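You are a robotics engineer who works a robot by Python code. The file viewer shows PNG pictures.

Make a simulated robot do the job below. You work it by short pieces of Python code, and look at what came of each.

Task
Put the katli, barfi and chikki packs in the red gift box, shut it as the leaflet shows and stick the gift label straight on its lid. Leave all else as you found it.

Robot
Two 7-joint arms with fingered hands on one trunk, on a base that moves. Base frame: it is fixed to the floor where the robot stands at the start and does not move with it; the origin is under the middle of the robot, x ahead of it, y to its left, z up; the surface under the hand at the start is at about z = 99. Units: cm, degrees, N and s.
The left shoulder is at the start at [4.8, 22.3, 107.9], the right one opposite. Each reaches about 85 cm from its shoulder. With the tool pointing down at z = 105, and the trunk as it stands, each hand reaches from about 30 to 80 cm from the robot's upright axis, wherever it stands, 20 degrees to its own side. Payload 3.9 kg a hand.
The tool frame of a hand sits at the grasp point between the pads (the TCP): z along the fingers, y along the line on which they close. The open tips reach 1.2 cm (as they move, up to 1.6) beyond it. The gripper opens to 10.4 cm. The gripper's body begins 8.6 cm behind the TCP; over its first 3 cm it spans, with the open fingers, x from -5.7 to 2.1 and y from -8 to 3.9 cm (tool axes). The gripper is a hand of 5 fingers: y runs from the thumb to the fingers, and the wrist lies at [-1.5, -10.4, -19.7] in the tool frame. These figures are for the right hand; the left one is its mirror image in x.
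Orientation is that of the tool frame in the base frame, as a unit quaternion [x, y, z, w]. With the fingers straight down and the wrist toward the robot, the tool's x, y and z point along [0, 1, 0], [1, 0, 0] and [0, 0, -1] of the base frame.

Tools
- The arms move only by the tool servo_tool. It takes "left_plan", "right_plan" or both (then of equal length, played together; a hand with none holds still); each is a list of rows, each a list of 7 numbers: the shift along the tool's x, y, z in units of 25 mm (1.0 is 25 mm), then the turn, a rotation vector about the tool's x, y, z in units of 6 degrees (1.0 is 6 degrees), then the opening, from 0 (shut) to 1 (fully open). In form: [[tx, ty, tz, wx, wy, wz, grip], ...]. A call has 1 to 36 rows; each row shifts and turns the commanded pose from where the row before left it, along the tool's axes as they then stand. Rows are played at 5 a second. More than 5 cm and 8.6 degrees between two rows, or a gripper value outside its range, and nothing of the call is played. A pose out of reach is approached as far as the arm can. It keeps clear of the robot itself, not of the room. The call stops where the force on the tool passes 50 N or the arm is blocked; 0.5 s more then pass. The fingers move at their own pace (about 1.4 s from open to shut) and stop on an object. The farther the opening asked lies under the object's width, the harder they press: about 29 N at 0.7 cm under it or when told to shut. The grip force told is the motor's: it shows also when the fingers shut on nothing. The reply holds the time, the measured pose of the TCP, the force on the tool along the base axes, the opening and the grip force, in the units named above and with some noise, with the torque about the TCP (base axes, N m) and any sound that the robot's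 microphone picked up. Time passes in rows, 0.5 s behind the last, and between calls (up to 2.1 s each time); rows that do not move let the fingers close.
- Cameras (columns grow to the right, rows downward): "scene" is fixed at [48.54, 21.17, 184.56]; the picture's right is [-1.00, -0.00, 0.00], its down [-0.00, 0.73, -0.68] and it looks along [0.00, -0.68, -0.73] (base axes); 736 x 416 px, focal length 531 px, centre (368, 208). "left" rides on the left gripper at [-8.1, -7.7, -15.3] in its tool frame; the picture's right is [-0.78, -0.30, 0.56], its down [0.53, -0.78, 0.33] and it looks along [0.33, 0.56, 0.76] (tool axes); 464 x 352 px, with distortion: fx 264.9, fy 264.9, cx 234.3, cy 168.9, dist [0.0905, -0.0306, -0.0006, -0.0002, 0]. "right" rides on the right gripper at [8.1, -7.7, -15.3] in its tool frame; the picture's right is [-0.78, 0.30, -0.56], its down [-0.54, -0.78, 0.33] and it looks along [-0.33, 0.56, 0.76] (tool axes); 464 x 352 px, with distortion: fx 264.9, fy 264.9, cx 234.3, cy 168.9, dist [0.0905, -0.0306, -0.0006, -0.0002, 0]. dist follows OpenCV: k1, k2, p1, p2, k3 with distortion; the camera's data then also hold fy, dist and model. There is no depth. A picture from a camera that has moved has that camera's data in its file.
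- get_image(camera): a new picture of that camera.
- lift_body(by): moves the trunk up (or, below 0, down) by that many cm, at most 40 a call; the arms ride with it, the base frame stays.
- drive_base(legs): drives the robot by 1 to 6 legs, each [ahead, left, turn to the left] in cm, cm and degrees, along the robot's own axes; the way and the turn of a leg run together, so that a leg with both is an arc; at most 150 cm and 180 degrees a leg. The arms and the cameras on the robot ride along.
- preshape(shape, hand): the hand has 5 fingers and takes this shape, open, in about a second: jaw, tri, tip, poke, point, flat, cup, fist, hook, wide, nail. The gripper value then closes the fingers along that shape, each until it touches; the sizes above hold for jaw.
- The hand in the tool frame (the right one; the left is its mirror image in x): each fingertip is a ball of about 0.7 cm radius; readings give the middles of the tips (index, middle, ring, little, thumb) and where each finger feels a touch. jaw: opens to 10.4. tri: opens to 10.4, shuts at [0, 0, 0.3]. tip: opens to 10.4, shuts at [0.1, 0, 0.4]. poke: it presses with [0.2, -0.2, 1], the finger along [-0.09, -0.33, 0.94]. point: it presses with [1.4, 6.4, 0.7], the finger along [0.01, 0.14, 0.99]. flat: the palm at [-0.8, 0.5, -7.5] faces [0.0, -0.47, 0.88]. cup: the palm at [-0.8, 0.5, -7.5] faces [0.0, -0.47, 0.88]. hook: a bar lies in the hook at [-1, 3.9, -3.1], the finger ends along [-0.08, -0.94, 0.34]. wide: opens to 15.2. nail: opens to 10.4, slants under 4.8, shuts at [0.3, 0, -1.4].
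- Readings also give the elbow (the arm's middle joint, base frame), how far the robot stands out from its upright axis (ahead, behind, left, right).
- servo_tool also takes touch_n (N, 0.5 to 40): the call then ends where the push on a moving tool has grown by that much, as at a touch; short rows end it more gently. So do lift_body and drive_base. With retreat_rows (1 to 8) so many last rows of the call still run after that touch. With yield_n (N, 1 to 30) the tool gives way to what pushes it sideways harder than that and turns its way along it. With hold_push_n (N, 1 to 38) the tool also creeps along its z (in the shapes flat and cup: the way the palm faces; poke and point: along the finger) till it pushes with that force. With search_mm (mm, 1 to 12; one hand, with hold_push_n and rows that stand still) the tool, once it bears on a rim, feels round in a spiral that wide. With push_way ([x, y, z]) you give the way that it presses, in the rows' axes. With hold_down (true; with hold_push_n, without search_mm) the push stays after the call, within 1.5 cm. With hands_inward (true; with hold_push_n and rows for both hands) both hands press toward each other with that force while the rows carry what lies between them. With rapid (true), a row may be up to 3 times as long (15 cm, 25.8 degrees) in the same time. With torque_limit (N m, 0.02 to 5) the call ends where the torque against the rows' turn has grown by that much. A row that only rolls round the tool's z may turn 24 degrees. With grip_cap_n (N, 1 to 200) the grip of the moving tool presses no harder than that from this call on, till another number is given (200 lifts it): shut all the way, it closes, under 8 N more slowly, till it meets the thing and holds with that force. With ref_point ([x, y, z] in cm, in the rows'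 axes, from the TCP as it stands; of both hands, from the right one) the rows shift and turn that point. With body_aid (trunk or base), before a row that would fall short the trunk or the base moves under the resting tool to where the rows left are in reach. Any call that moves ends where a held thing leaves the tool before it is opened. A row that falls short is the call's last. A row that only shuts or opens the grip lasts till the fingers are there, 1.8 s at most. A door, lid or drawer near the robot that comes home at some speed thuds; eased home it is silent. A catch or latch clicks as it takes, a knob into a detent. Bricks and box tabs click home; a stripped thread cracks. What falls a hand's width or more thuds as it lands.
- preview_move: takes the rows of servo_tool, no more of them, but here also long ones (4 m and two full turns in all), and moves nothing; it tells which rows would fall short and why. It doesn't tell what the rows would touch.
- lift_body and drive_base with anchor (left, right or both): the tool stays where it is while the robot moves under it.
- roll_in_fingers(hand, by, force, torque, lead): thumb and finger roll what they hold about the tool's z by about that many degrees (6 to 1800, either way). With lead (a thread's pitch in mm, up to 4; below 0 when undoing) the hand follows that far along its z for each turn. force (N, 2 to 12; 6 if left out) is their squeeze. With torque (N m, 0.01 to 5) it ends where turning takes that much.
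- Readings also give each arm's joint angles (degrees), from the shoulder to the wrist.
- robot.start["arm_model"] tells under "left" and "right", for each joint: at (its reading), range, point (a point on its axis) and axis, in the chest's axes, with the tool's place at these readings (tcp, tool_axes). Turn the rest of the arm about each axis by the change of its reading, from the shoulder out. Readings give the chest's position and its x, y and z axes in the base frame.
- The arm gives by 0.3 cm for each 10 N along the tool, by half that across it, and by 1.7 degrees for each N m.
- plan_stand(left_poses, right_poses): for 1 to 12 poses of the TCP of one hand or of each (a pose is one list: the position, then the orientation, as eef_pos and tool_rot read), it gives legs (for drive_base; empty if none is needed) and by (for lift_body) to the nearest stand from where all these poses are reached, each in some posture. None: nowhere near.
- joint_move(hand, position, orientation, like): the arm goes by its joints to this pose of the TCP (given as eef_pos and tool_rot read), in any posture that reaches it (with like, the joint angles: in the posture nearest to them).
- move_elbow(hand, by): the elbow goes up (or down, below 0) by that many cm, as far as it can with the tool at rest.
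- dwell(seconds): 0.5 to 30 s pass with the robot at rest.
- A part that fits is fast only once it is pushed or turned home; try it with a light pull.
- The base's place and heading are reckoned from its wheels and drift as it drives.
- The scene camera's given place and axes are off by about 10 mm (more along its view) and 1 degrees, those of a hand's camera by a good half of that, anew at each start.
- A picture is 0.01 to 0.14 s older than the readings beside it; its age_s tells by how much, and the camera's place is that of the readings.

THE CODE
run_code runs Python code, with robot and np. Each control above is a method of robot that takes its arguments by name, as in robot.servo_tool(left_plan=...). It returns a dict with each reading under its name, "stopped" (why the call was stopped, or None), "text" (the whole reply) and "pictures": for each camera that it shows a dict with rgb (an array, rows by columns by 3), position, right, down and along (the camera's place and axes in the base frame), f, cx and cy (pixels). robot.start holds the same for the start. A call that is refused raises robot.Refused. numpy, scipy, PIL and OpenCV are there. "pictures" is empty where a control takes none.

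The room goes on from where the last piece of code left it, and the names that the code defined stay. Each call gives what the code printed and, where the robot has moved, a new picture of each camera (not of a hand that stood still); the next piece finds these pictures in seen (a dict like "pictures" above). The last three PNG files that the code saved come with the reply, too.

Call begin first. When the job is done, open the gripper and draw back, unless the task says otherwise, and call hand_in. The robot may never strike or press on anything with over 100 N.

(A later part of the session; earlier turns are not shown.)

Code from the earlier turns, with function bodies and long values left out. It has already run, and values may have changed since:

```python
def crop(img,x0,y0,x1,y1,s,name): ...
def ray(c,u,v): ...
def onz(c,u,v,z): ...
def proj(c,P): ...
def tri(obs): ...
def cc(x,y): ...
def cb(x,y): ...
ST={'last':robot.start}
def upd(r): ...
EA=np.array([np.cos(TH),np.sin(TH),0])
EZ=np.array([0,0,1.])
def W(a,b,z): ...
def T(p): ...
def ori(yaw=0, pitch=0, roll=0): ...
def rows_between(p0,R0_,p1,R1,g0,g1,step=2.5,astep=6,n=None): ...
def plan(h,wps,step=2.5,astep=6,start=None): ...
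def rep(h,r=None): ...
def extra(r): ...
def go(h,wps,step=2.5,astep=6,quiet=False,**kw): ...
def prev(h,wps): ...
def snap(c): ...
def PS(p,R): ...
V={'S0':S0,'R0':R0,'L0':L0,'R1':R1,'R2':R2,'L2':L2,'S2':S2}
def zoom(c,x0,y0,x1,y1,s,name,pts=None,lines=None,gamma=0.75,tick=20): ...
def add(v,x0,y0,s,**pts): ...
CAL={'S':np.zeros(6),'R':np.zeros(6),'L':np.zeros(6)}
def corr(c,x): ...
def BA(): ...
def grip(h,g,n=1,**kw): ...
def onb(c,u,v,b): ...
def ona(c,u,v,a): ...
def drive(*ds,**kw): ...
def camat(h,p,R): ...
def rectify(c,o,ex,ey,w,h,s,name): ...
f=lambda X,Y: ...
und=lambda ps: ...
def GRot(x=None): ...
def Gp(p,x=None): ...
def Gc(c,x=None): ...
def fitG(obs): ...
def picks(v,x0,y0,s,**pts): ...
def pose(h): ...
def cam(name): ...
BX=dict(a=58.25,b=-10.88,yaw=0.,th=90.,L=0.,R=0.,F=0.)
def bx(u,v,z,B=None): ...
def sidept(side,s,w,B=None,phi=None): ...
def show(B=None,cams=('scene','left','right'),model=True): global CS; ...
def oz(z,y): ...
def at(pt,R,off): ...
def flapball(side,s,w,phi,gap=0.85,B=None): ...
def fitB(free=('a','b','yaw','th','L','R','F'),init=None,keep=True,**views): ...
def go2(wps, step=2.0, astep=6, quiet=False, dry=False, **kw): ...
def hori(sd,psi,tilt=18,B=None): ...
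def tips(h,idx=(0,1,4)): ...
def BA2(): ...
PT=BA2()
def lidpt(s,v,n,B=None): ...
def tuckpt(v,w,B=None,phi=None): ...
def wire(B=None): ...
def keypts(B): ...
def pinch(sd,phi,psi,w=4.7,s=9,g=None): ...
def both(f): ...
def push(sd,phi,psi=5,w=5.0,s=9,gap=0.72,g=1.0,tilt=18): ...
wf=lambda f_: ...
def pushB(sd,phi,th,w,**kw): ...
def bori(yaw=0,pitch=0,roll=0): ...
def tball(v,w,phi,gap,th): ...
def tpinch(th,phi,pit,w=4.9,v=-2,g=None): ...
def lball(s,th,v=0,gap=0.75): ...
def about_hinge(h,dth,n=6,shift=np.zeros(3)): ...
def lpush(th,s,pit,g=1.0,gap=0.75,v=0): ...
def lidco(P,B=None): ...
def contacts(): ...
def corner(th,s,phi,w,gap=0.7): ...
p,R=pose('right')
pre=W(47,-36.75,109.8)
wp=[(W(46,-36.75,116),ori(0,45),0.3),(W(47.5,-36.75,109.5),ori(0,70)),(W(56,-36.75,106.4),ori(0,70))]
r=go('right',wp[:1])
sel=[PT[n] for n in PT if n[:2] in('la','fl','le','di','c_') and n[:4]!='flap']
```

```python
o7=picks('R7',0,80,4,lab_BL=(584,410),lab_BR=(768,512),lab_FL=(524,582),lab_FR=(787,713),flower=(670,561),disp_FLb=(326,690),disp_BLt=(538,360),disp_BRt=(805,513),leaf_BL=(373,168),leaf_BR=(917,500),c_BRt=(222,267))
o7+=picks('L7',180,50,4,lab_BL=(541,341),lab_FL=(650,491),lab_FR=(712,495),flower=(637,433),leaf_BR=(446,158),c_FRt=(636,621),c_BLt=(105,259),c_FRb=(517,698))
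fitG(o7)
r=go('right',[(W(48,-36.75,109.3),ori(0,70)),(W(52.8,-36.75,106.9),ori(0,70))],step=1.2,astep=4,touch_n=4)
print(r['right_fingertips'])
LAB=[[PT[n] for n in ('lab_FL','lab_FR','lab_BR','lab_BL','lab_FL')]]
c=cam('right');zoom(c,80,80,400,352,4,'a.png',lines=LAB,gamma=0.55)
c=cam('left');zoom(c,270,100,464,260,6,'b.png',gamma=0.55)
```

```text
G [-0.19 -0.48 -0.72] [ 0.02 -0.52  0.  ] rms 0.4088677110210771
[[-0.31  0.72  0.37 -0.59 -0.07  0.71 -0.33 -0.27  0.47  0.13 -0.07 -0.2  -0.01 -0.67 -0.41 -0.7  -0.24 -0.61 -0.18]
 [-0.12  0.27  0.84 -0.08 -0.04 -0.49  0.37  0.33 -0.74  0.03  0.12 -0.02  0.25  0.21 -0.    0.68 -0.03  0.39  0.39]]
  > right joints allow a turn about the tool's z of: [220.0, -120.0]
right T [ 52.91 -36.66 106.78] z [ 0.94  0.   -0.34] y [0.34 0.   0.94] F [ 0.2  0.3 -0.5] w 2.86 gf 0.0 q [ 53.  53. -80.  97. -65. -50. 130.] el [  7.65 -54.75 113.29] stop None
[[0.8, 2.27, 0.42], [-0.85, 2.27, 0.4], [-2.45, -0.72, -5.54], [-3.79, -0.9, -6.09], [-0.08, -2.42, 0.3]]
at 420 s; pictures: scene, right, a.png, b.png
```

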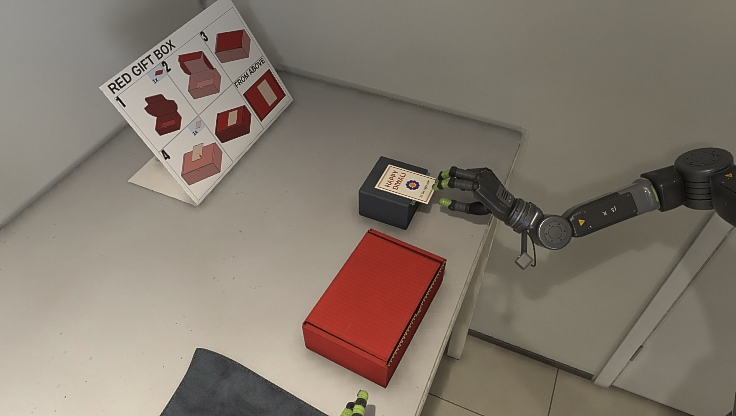

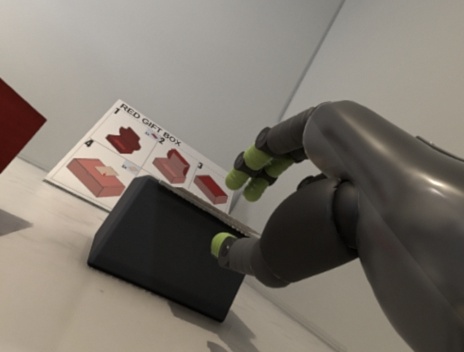

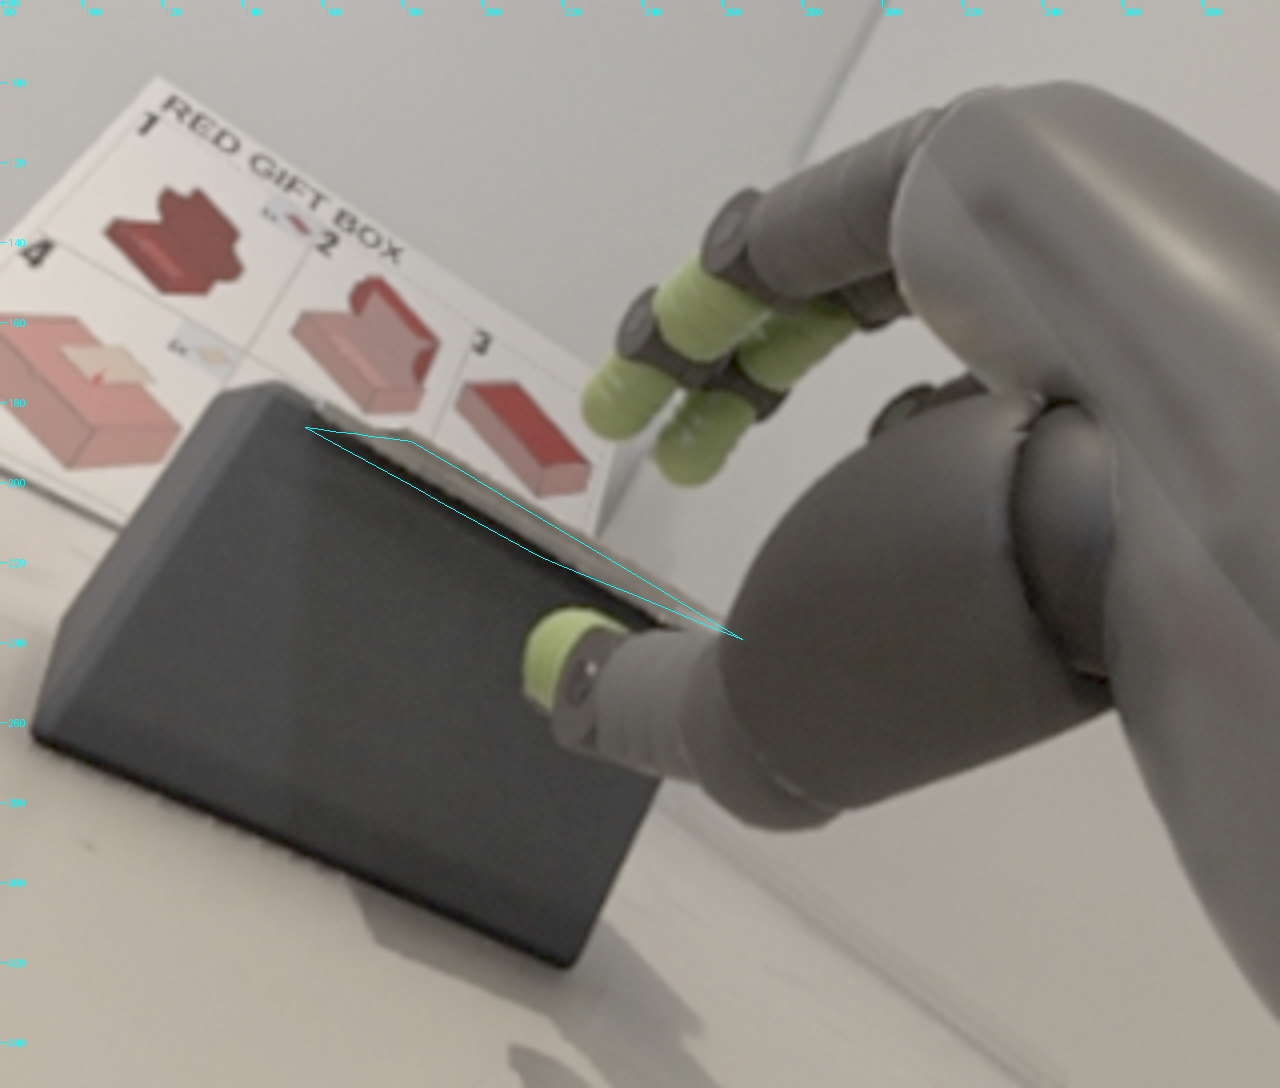

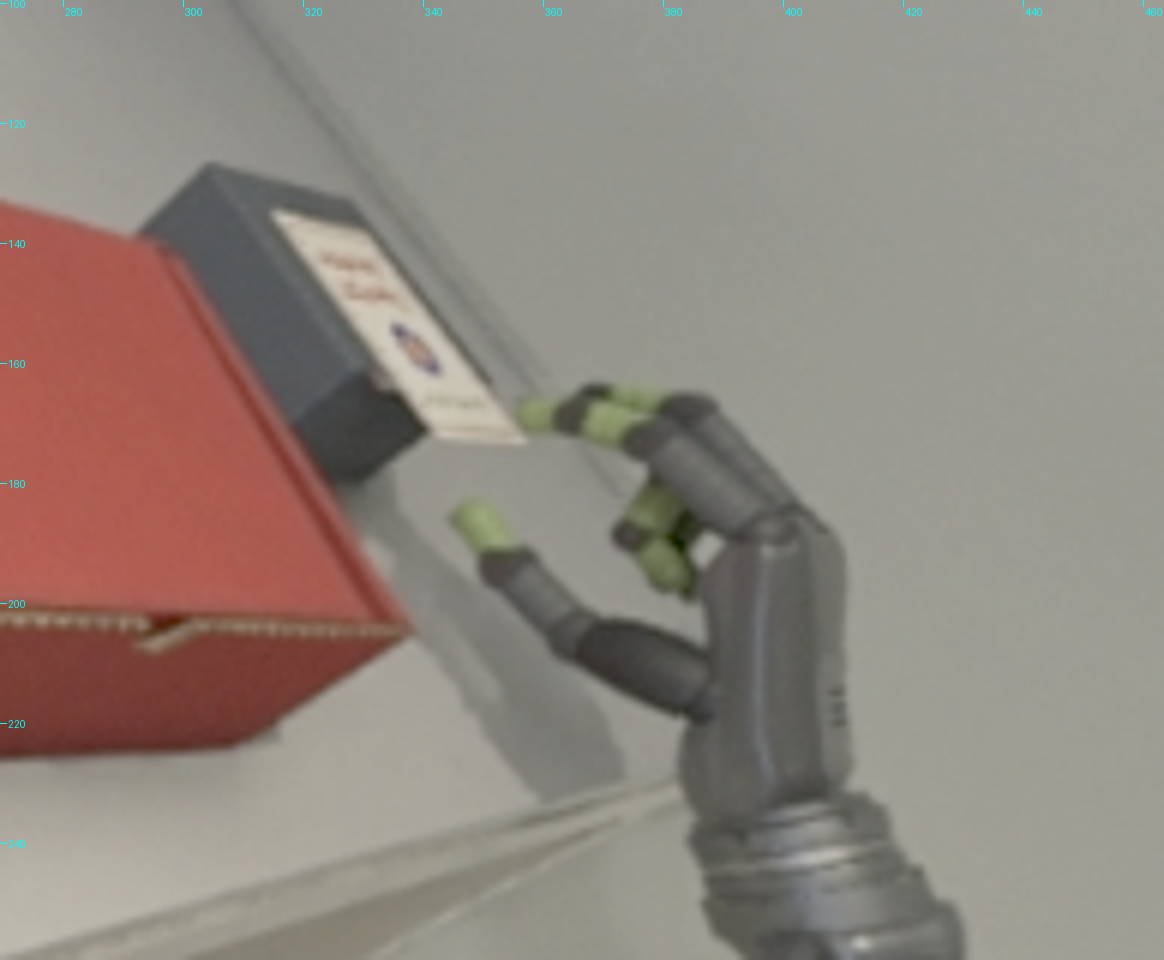

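```python
c7=Gc(corr(V['R7'],CAL['R']));print('bar',T(onz(c7,494/4-.5,80+515/4-.5,106.3)))
Rg=ori(0,73);PG=np.array([0,-0.1,0.35])
r=go('right',[(at(W(53.5,-36.75,106.6),Rg,PG),Rg,0.22),(at(W(56.3,-36.75,106.55),Rg,PG),Rg,0.22)],step=0.4,astep=2,touch_n=3)
r=grip('right',0.0,4,grip_cap_n=7)
r=upd(robot.dwell(seconds=1.5));extra(r);rep('right');print(r['right_fingertips'])
c=cam('right');zoom(c,80,80,400,352,4,'a.png',gamma=0.55)
c=cam('left');zoom(c,270,100,464,260,6,'b.png',gamma=0.55)
c=cam('scene');zoom(c,350,140,500,240,8,'c.png',lines=LAB)
```

```text
bar [ 57.36 -31.6  106.3 ]
  > right joints allow a turn about the tool's z of: [220.0, -120.0]
right T [ 56.15 -36.96 106.89] z [ 0.95 -0.   -0.3 ] y [ 0.3  -0.    0.95] F [ 0.3 -0.2  0.6] w 2.22 gf 0.1 q [ 54.  48. -79.  88. -70. -50. 135.] el [  9.85 -52.93 112.33] stop None
  > right_touch: [[0.78, -0.15, 0.61], [-0.93, -0.07, 0.35], -, -, [0.19, -0.32, -0.1]]
  > right joints allow a turn about the tool's z of: [220.0, -120.0]
right T [ 56.13 -36.94 106.94] z [ 0.95 -0.   -0.3 ] y [ 0.3  -0.    0.95] F [-0.16  0.91  2.1 ] w 0.0 gf 7.0 q [ 54.  48. -79.  89. -70. -50. 135.] el [  9.85 -52.93 112.33] stop None
  tips [[0.92, 0.22, 0.39], [-0.87, 0.58, 0.26], [-2.51, -0.67, -6.2], [-3.61, -0.93, -6.68], [0.04, -0.74, 0.39]]
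  > right_touch: [[0.74, -0.1, 0.68], [-0.87, -0.07, 0.34], -, -, [0.01, -0.34, -0.05]]
right T [ 56.12 -36.94 106.93] z [ 0.96 -0.   -0.3 ] y [ 0.3  -0.    0.96] F [-0.66 -0.49  1.1 ] w 0.0 gf 7.0 q [ 54.  48. -79.  89. -70. -50. 135.] el [  9.85 -52.93 112.33] stop None
[[0.83, 0.29, 0.35], [-0.94, 0.4, 0.3], [-2.52, -0.56, -6.5], [-3.66, -0.54, -6.96], [0.04, -0.74, 0.39]]
at 430 s; pictures: scene, right, a.png, b.png, c.png
```

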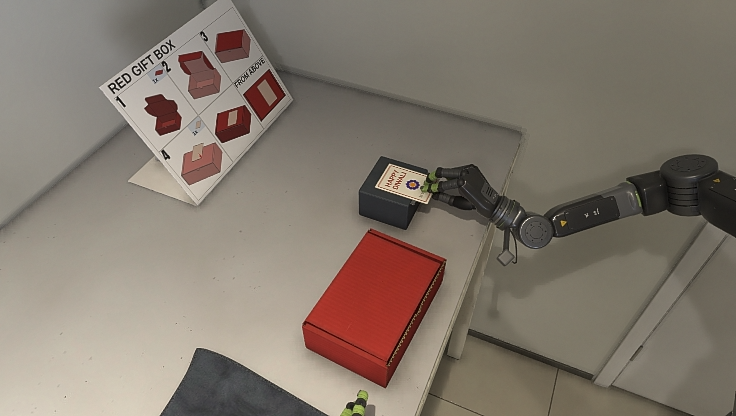

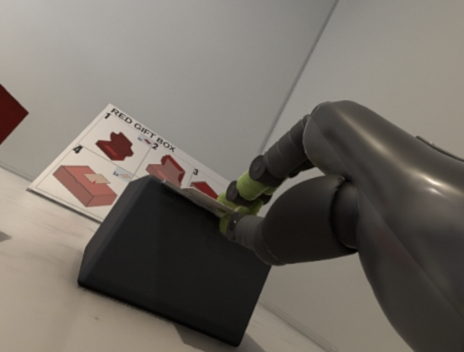

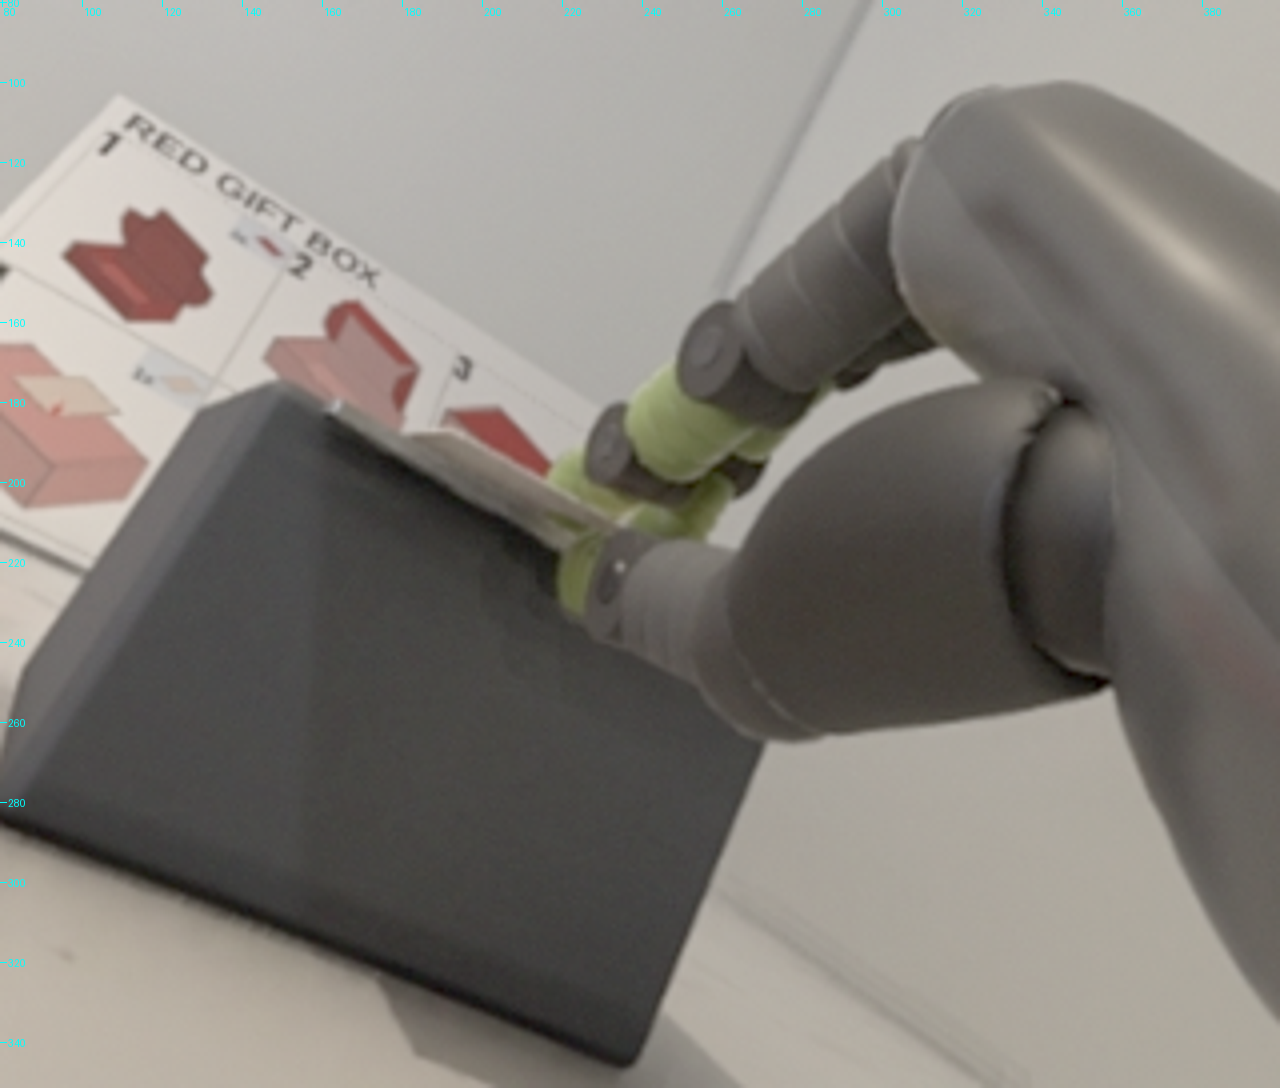

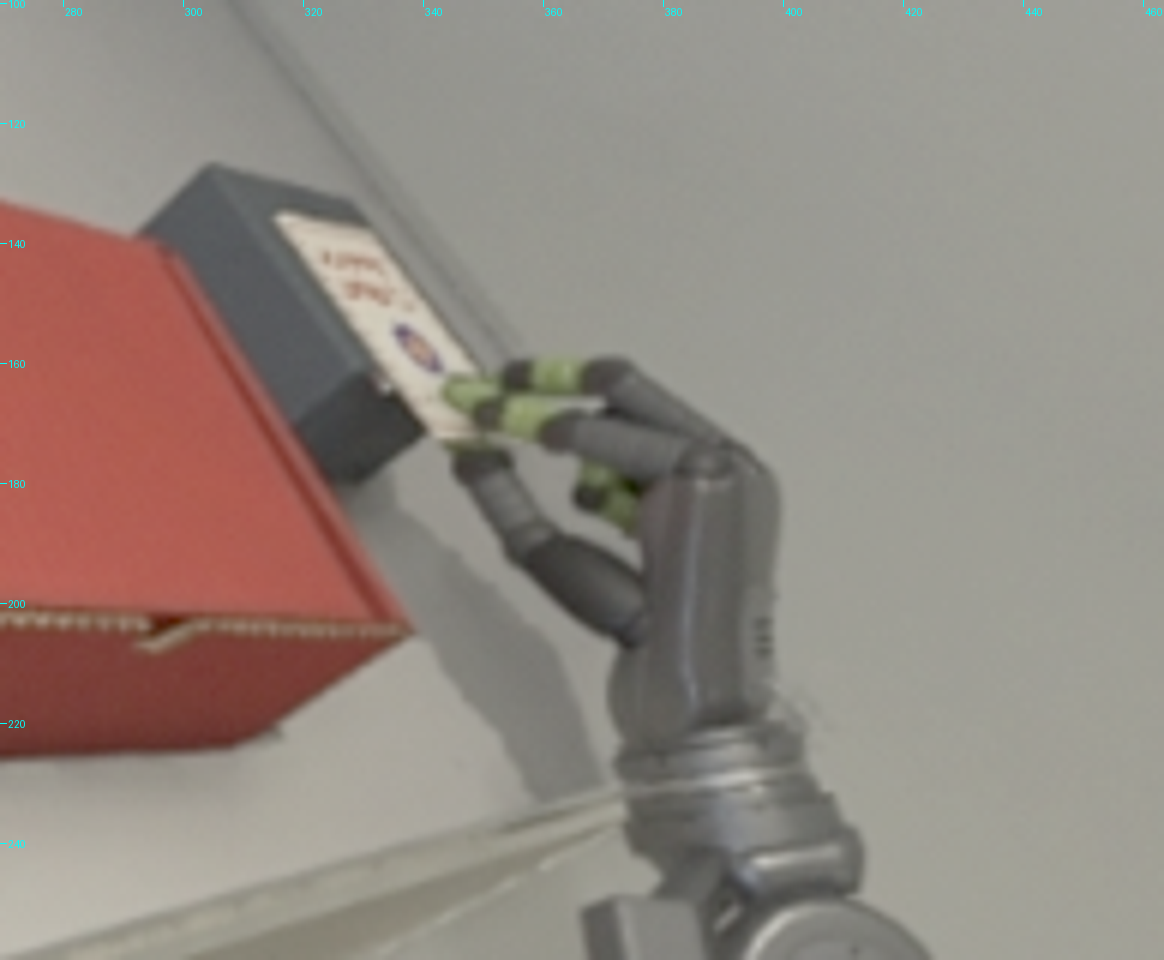

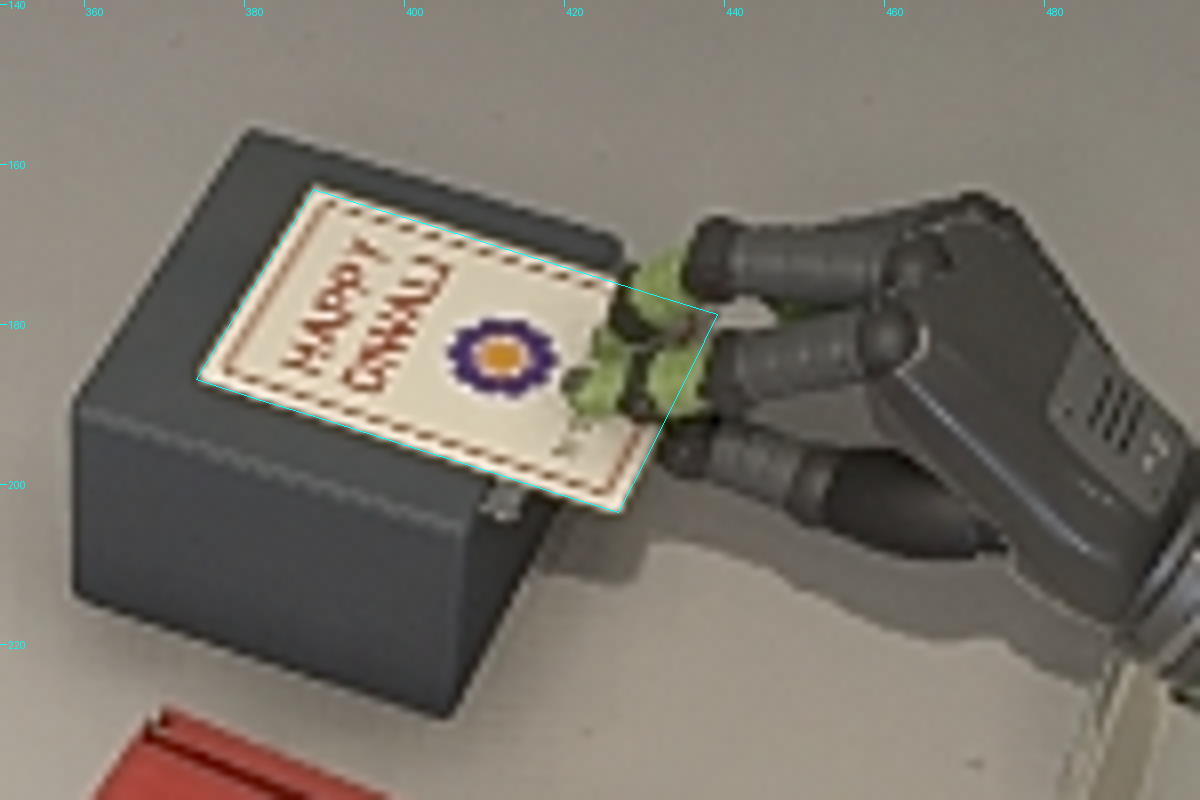

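```python
r=grip('right',0.0,2,grip_cap_n=12)
p,R=pose('right')
r=go('right',[(p+EZ*1.5-EA*0.2,R)],step=0.12,touch_n=6)
print(r['right_moment'])
def look3():
    c=cam('right');zoom(c,80,80,400,352,4,'a.png',gamma=0.55);CS['right']=c
    c=cam('left');zoom(c,270,100,464,260,6,'b.png',gamma=0.55);CS['left']=c
    c=cam('scene');zoom(c,350,130,500,240,8,'c.png',lines=LAB);CS['scene']=c
look3()
```

```text
> right_touch: [[0.79, -0.03, 0.48], [-0.82, -0.09, 0.22], -, -, [0.09, -0.26, -0.08]]
  > right joints allow a turn about the tool's z of: [220.0, -120.0]
right T [ 56.09 -36.92 106.96] z [ 0.96 -0.   -0.3 ] y [ 0.3  -0.    0.96] F [ 0.51  0.32 -0.2 ] w 0.0 gf 12.1 q [ 54.  48. -79.  89. -70. -50. 135.] el [  9.85 -52.93 112.33] stop None
  tips [[0.83, 0.29, 0.35], [-0.86, 0.41, 0.12], [-2.5, -0.4, -6.65], [-3.66, -0.54, -6.96], [0.11, -0.66, 0.28]]
  > right_touch: [[0.87, -0.2, 0.52], [-0.89, -0.12, 0.27], -, -, [0.07, -0.16, 0.25]]
  > right joints allow a turn about the tool's z of: [220.0, -120.0]
right T [ 55.93 -36.86 108.41] z [ 0.96 -0.   -0.29] y [ 0.29 -0.    0.96] F [-0.42  0.48  0.8 ] w 0.0 gf 12.4 q [ 55.  49. -79.  91. -68. -50. 133.] el [  9.58 -53.28 113.22] stop None
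[-0.02, -0.03, 0.02]
at 438 s; pictures: scene, right, a.png, b.png, c.png
```

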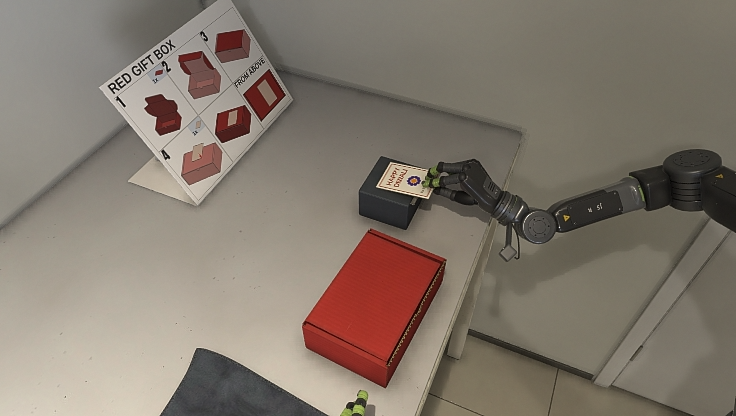

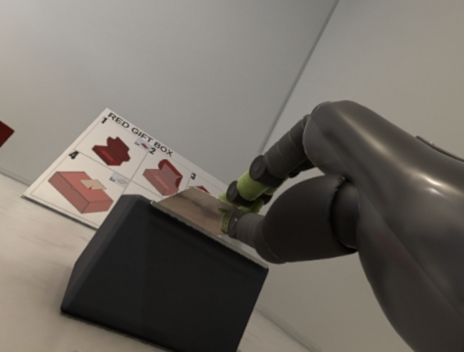

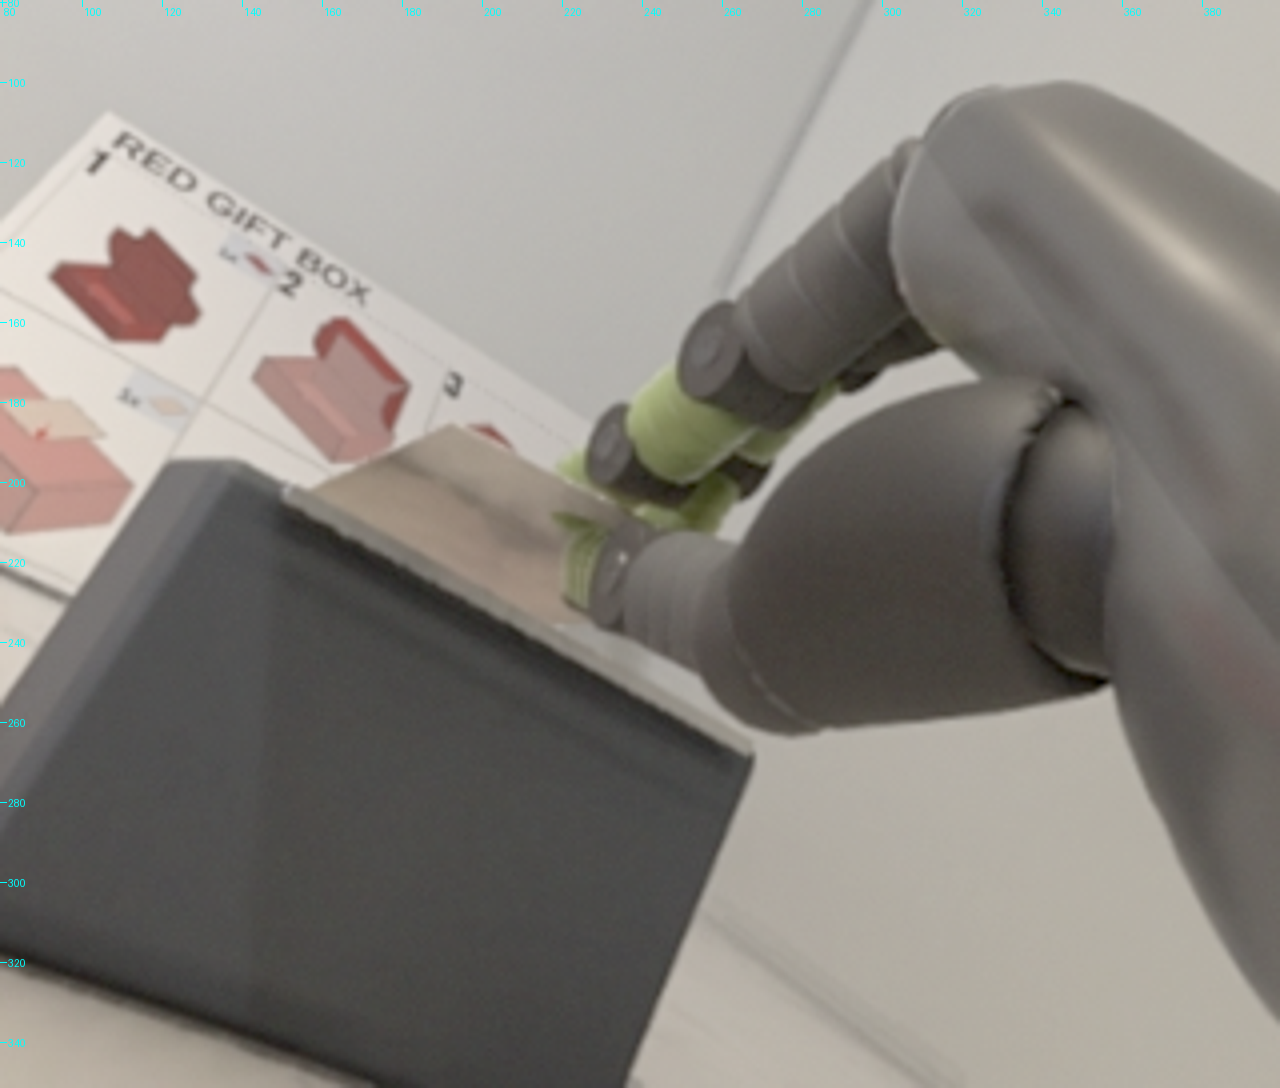

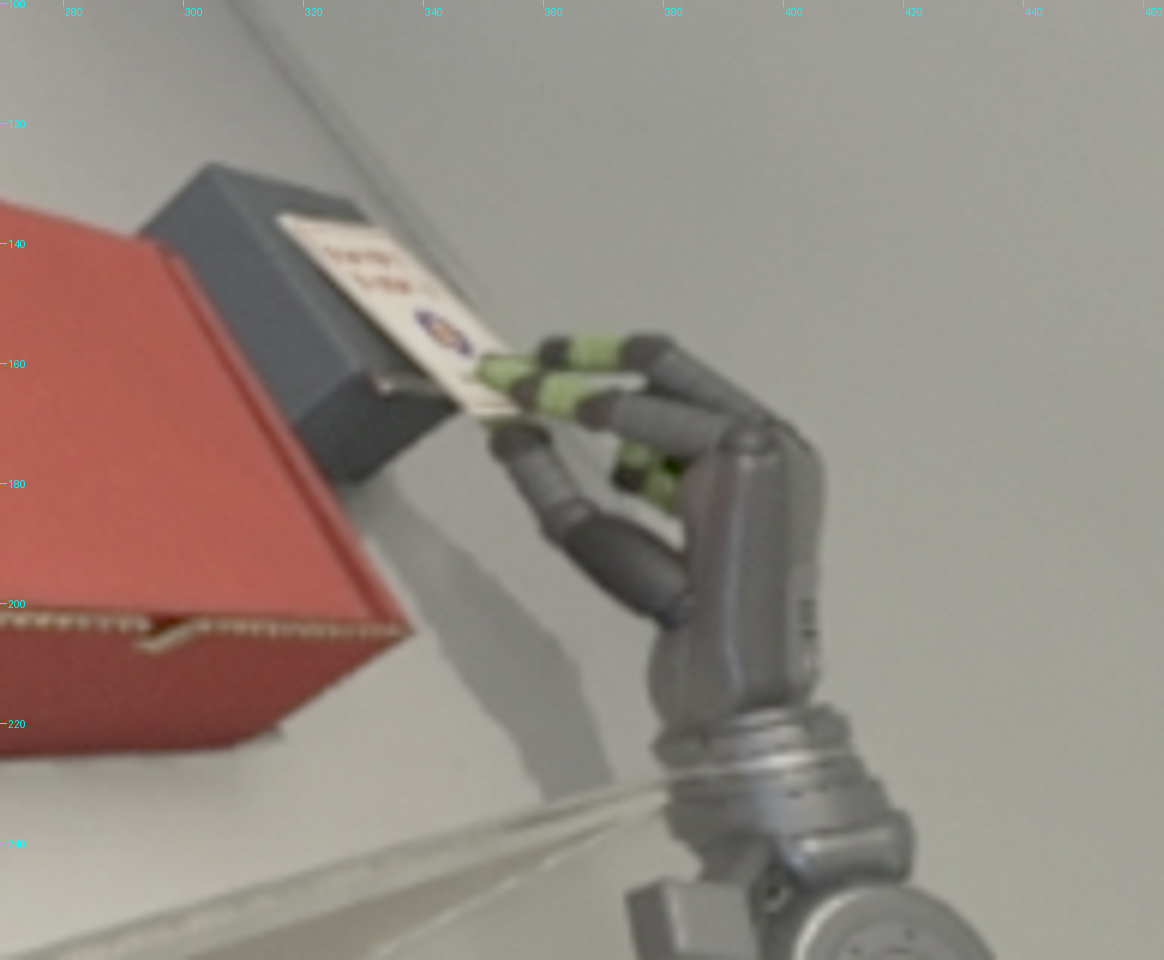

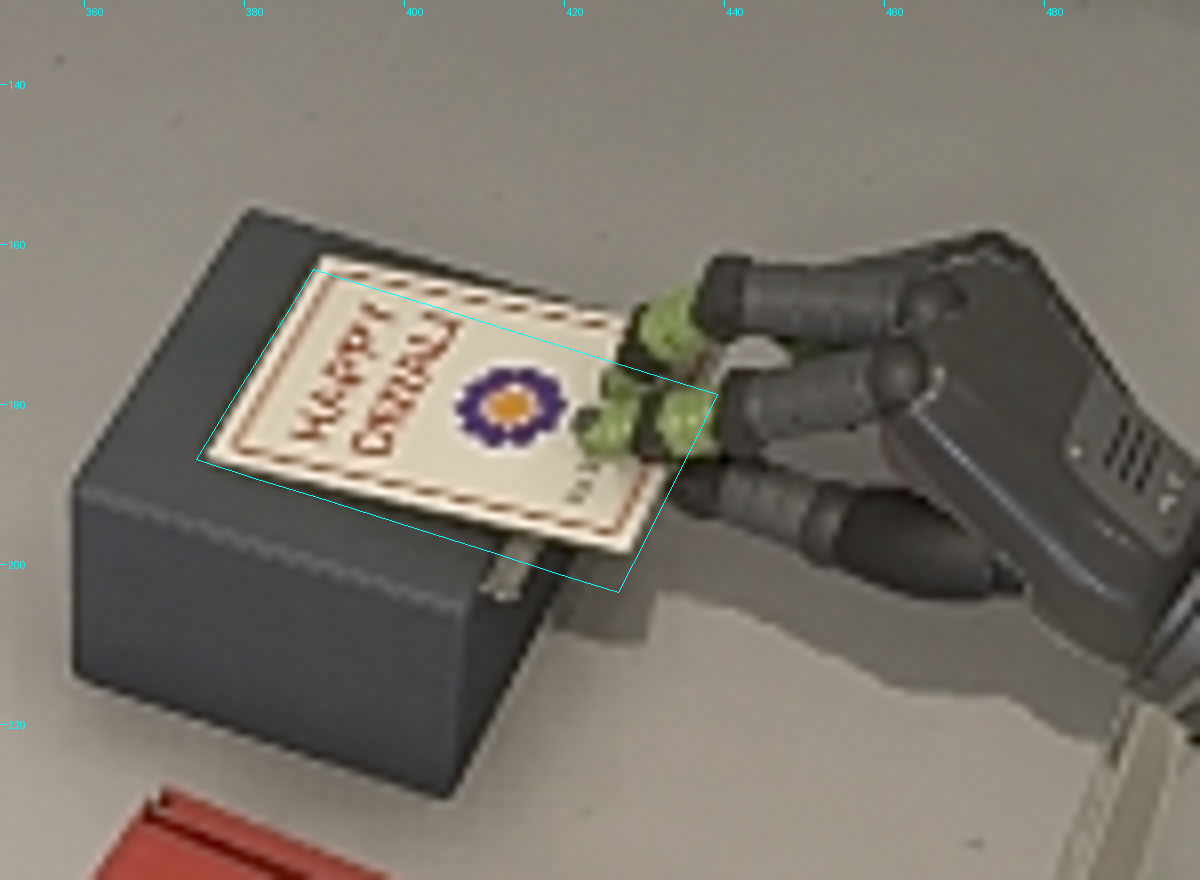

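```python
p,R=pose('right')
r=go('right',[(p+EZ*3-EA*0.3,R),(p+EZ*7-EA*2,R)],step=0.4,touch_n=6)
print(r['right_fingertips'])
look3()
```

```text
> right_touch: [[0.81, -0.16, 0.47], [-0.97, -0.04, 0.36], -, -, [0.01, -0.29, 0.31]]
  > right joints allow a turn about the tool's z of: [220.0, -110.0]
right T [ 53.93 -36.81 115.58] z [ 0.96 -0.   -0.29] y [ 0.29 -0.    0.96] F [0.02 0.22 0.5 ] w 0.0 gf 12.1 q [ 60.  56. -77. 103. -55. -48. 122.] el [  7.89 -55.68 116.41] stop None
[[0.83, 0.29, 0.35], [-1.03, 0.51, 0.17], [-2.5, -0.4, -6.65], [-3.66, -0.54, -6.96], [0.03, -0.72, 0.31]]
at 446 s; pictures: scene, right, a.png, b.png, c.png
```

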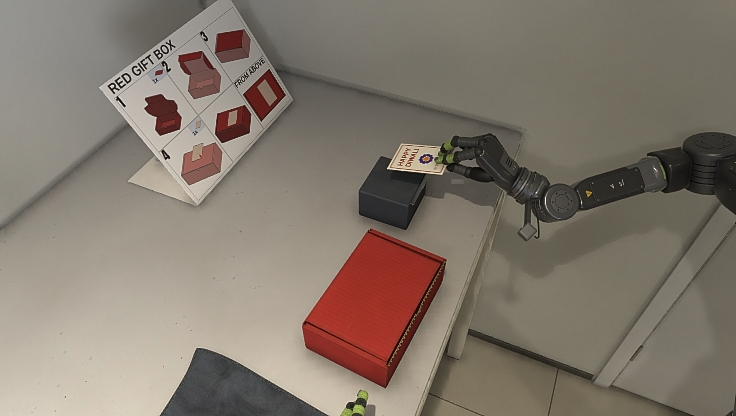

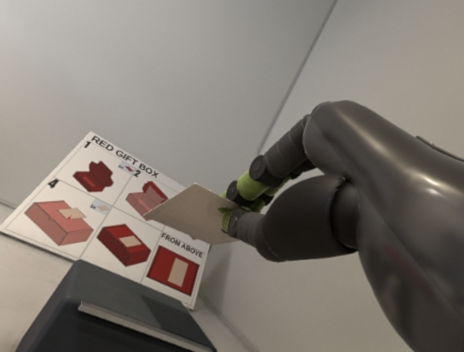

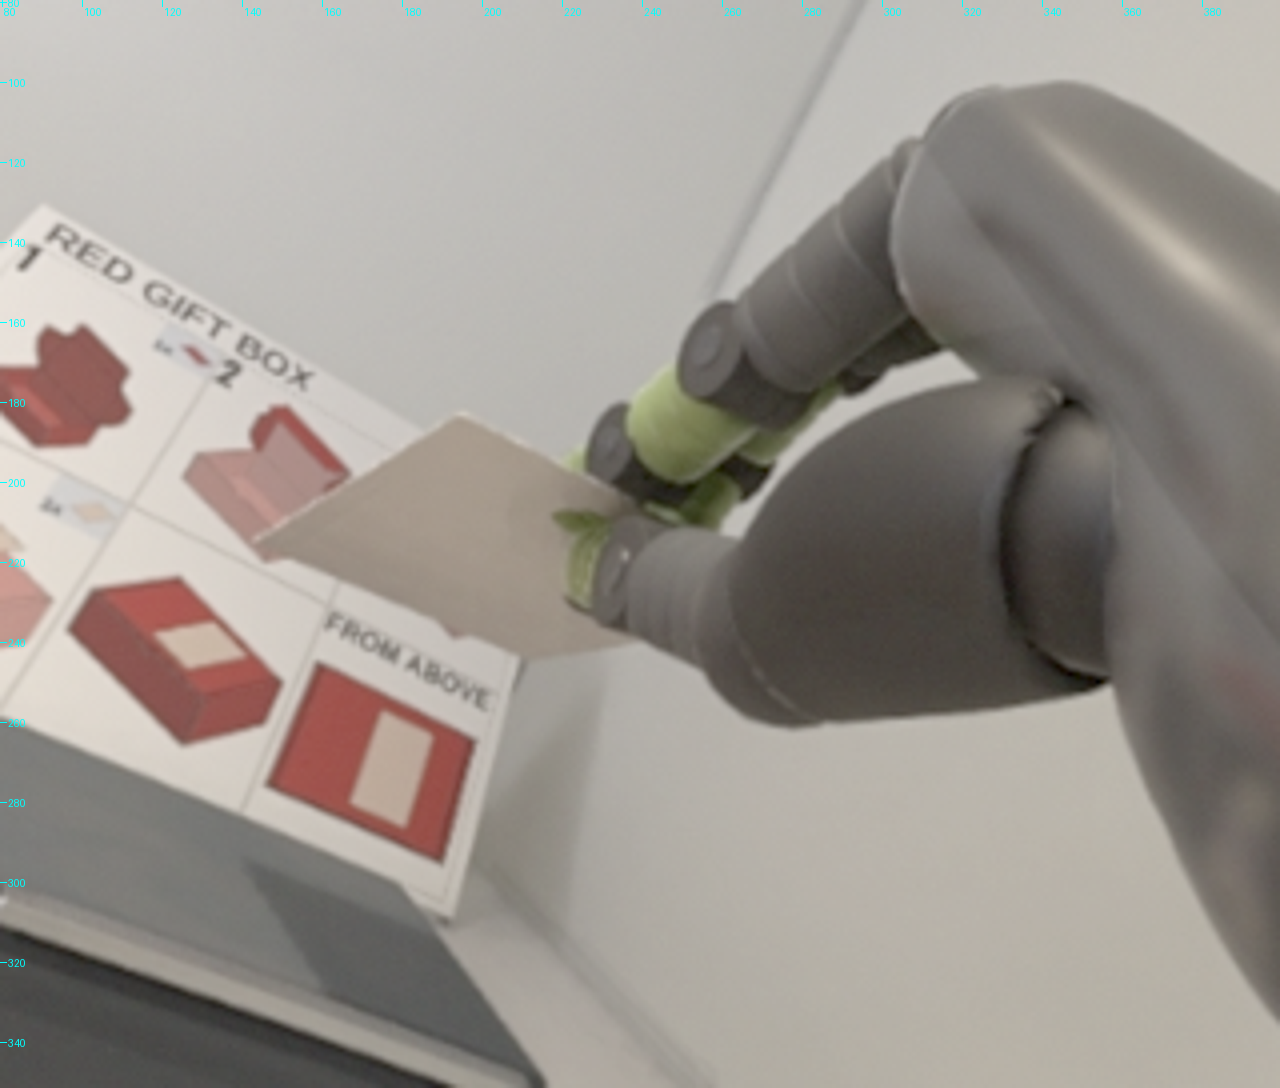

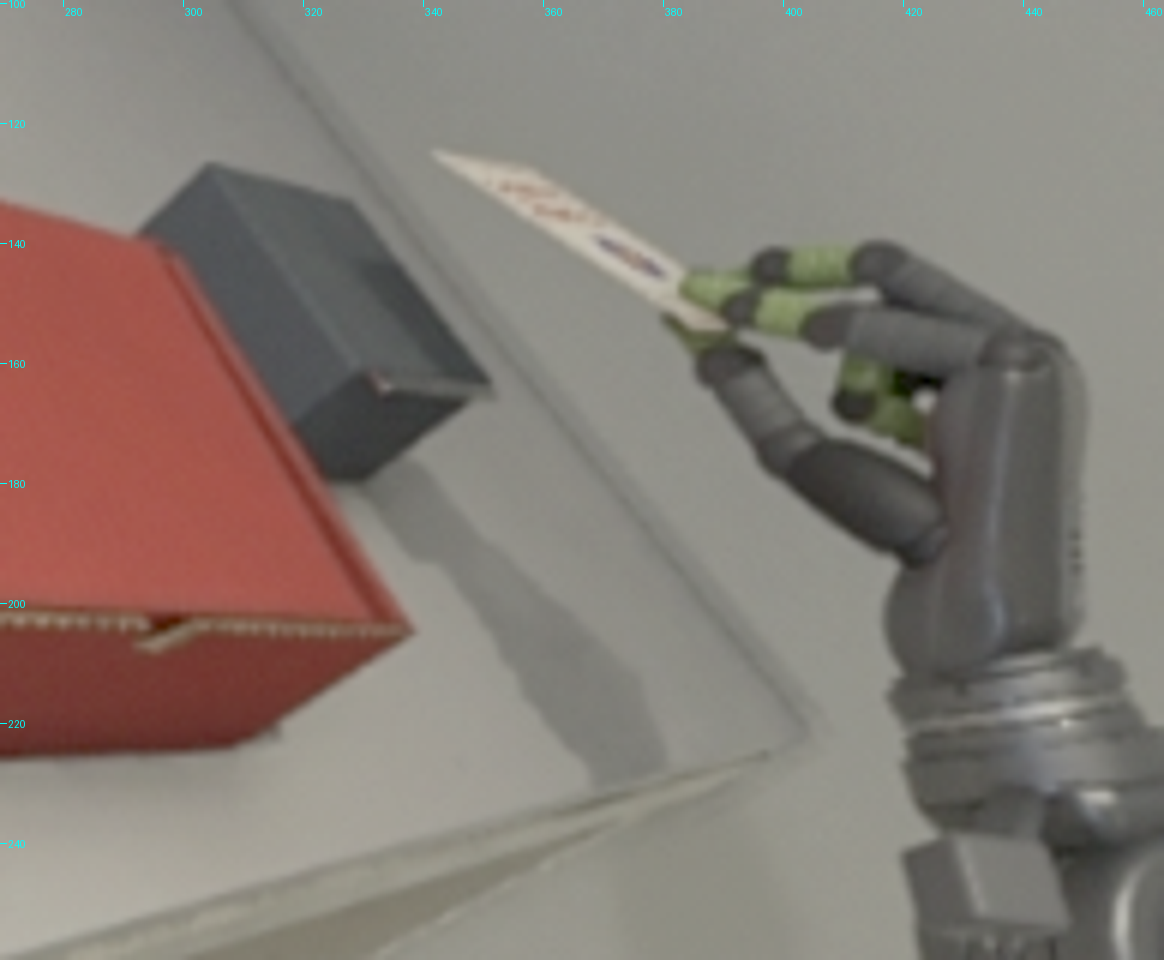

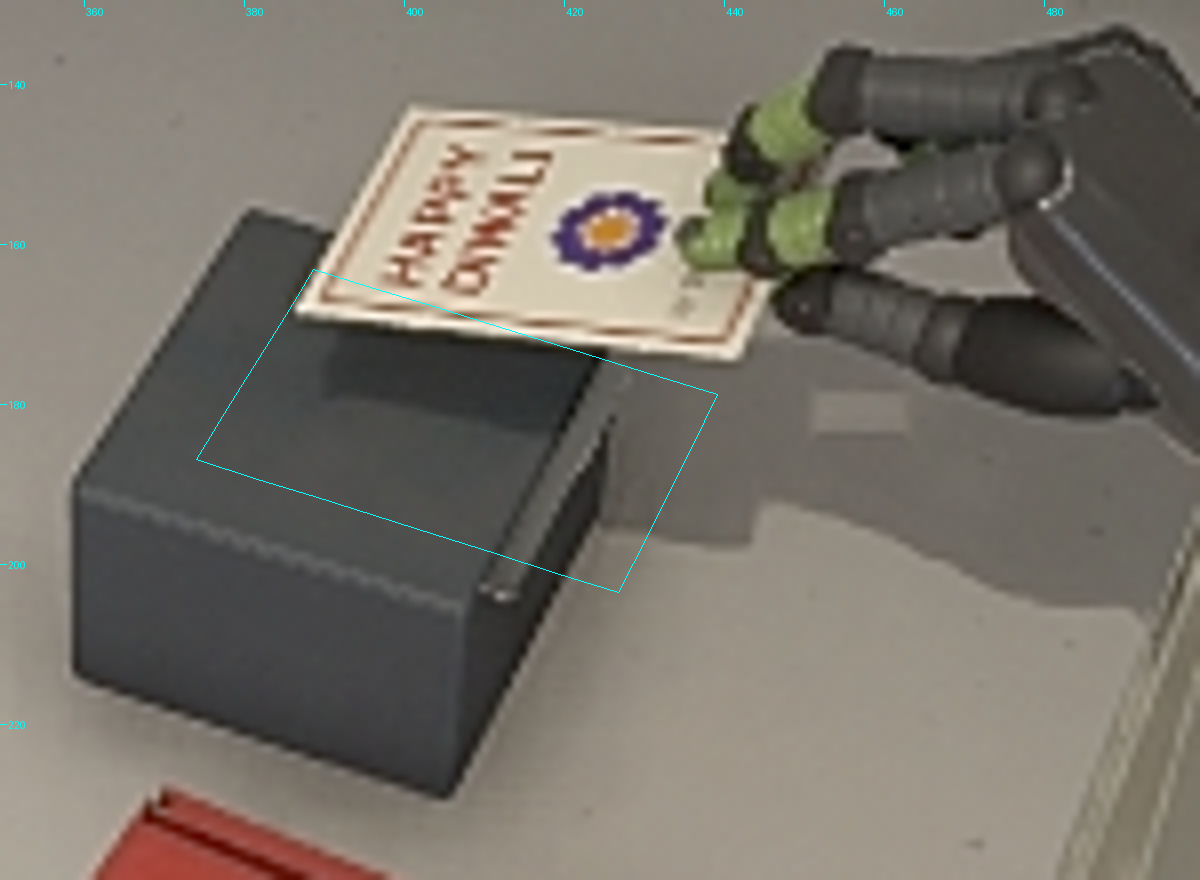

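```python
import inspect
print(BX)
print(rep('right'), rep('left'))
print(CS.keys())
```

```text
{'a': 55.70476114966966, 'b': -10.069496226365064, 'yaw': -4.367845119836706, 'th': 0, 'L': 97.6787064932242, 'R': 103.53872264736617, 'F': 90}
right T [ 53.93 -36.81 115.58] z [ 0.96 -0.   -0.29] y [ 0.29 -0.    0.96] F [0.02 0.22 0.5 ] w 0.0 gf 12.1 q [ 60.  56. -77. 103. -55. -48. 122.] el [  7.89 -55.68 116.41] stop None
left T [ 42.92  12.69 114.68] z [-0.12 -0.94 -0.31] y [ 0.99 -0.13  0.  ] F [ 0.52 -0.98 -0.3 ] w 9.61 gf 0.0 q [ 12.  69.  -8. 110. 122. -38.  28.] el [  7.21  46.12 114.43] stop None
None None
dict_keys(['scene', 'left', 'right'])
at 446 s; pictures: none, as the robot has not moved
```

```python
CS={n:cam(n) for n in ('scene','left','right')}
zoom(CS['right'],0,0,464,352,3,'a.png')
zoom(CS['left'],200,60,464,260,5,'b.png')
zoom(CS['scene'],350,130,490,240,8,'c.png')
print(np.round(ST['last']['right_fingertips'],2))
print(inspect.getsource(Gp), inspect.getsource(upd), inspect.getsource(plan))
```

```text
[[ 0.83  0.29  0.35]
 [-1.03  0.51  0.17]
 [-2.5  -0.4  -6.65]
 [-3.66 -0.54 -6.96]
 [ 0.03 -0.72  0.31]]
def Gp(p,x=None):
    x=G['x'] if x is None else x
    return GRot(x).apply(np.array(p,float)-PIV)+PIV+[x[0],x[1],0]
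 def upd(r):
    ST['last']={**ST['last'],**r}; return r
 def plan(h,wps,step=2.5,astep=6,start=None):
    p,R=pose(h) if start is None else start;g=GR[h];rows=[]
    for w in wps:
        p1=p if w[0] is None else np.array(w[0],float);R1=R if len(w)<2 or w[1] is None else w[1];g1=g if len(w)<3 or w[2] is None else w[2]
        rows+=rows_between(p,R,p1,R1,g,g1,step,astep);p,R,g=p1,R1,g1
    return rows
at 448 s; pictures: a.png, b.png, c.png
```

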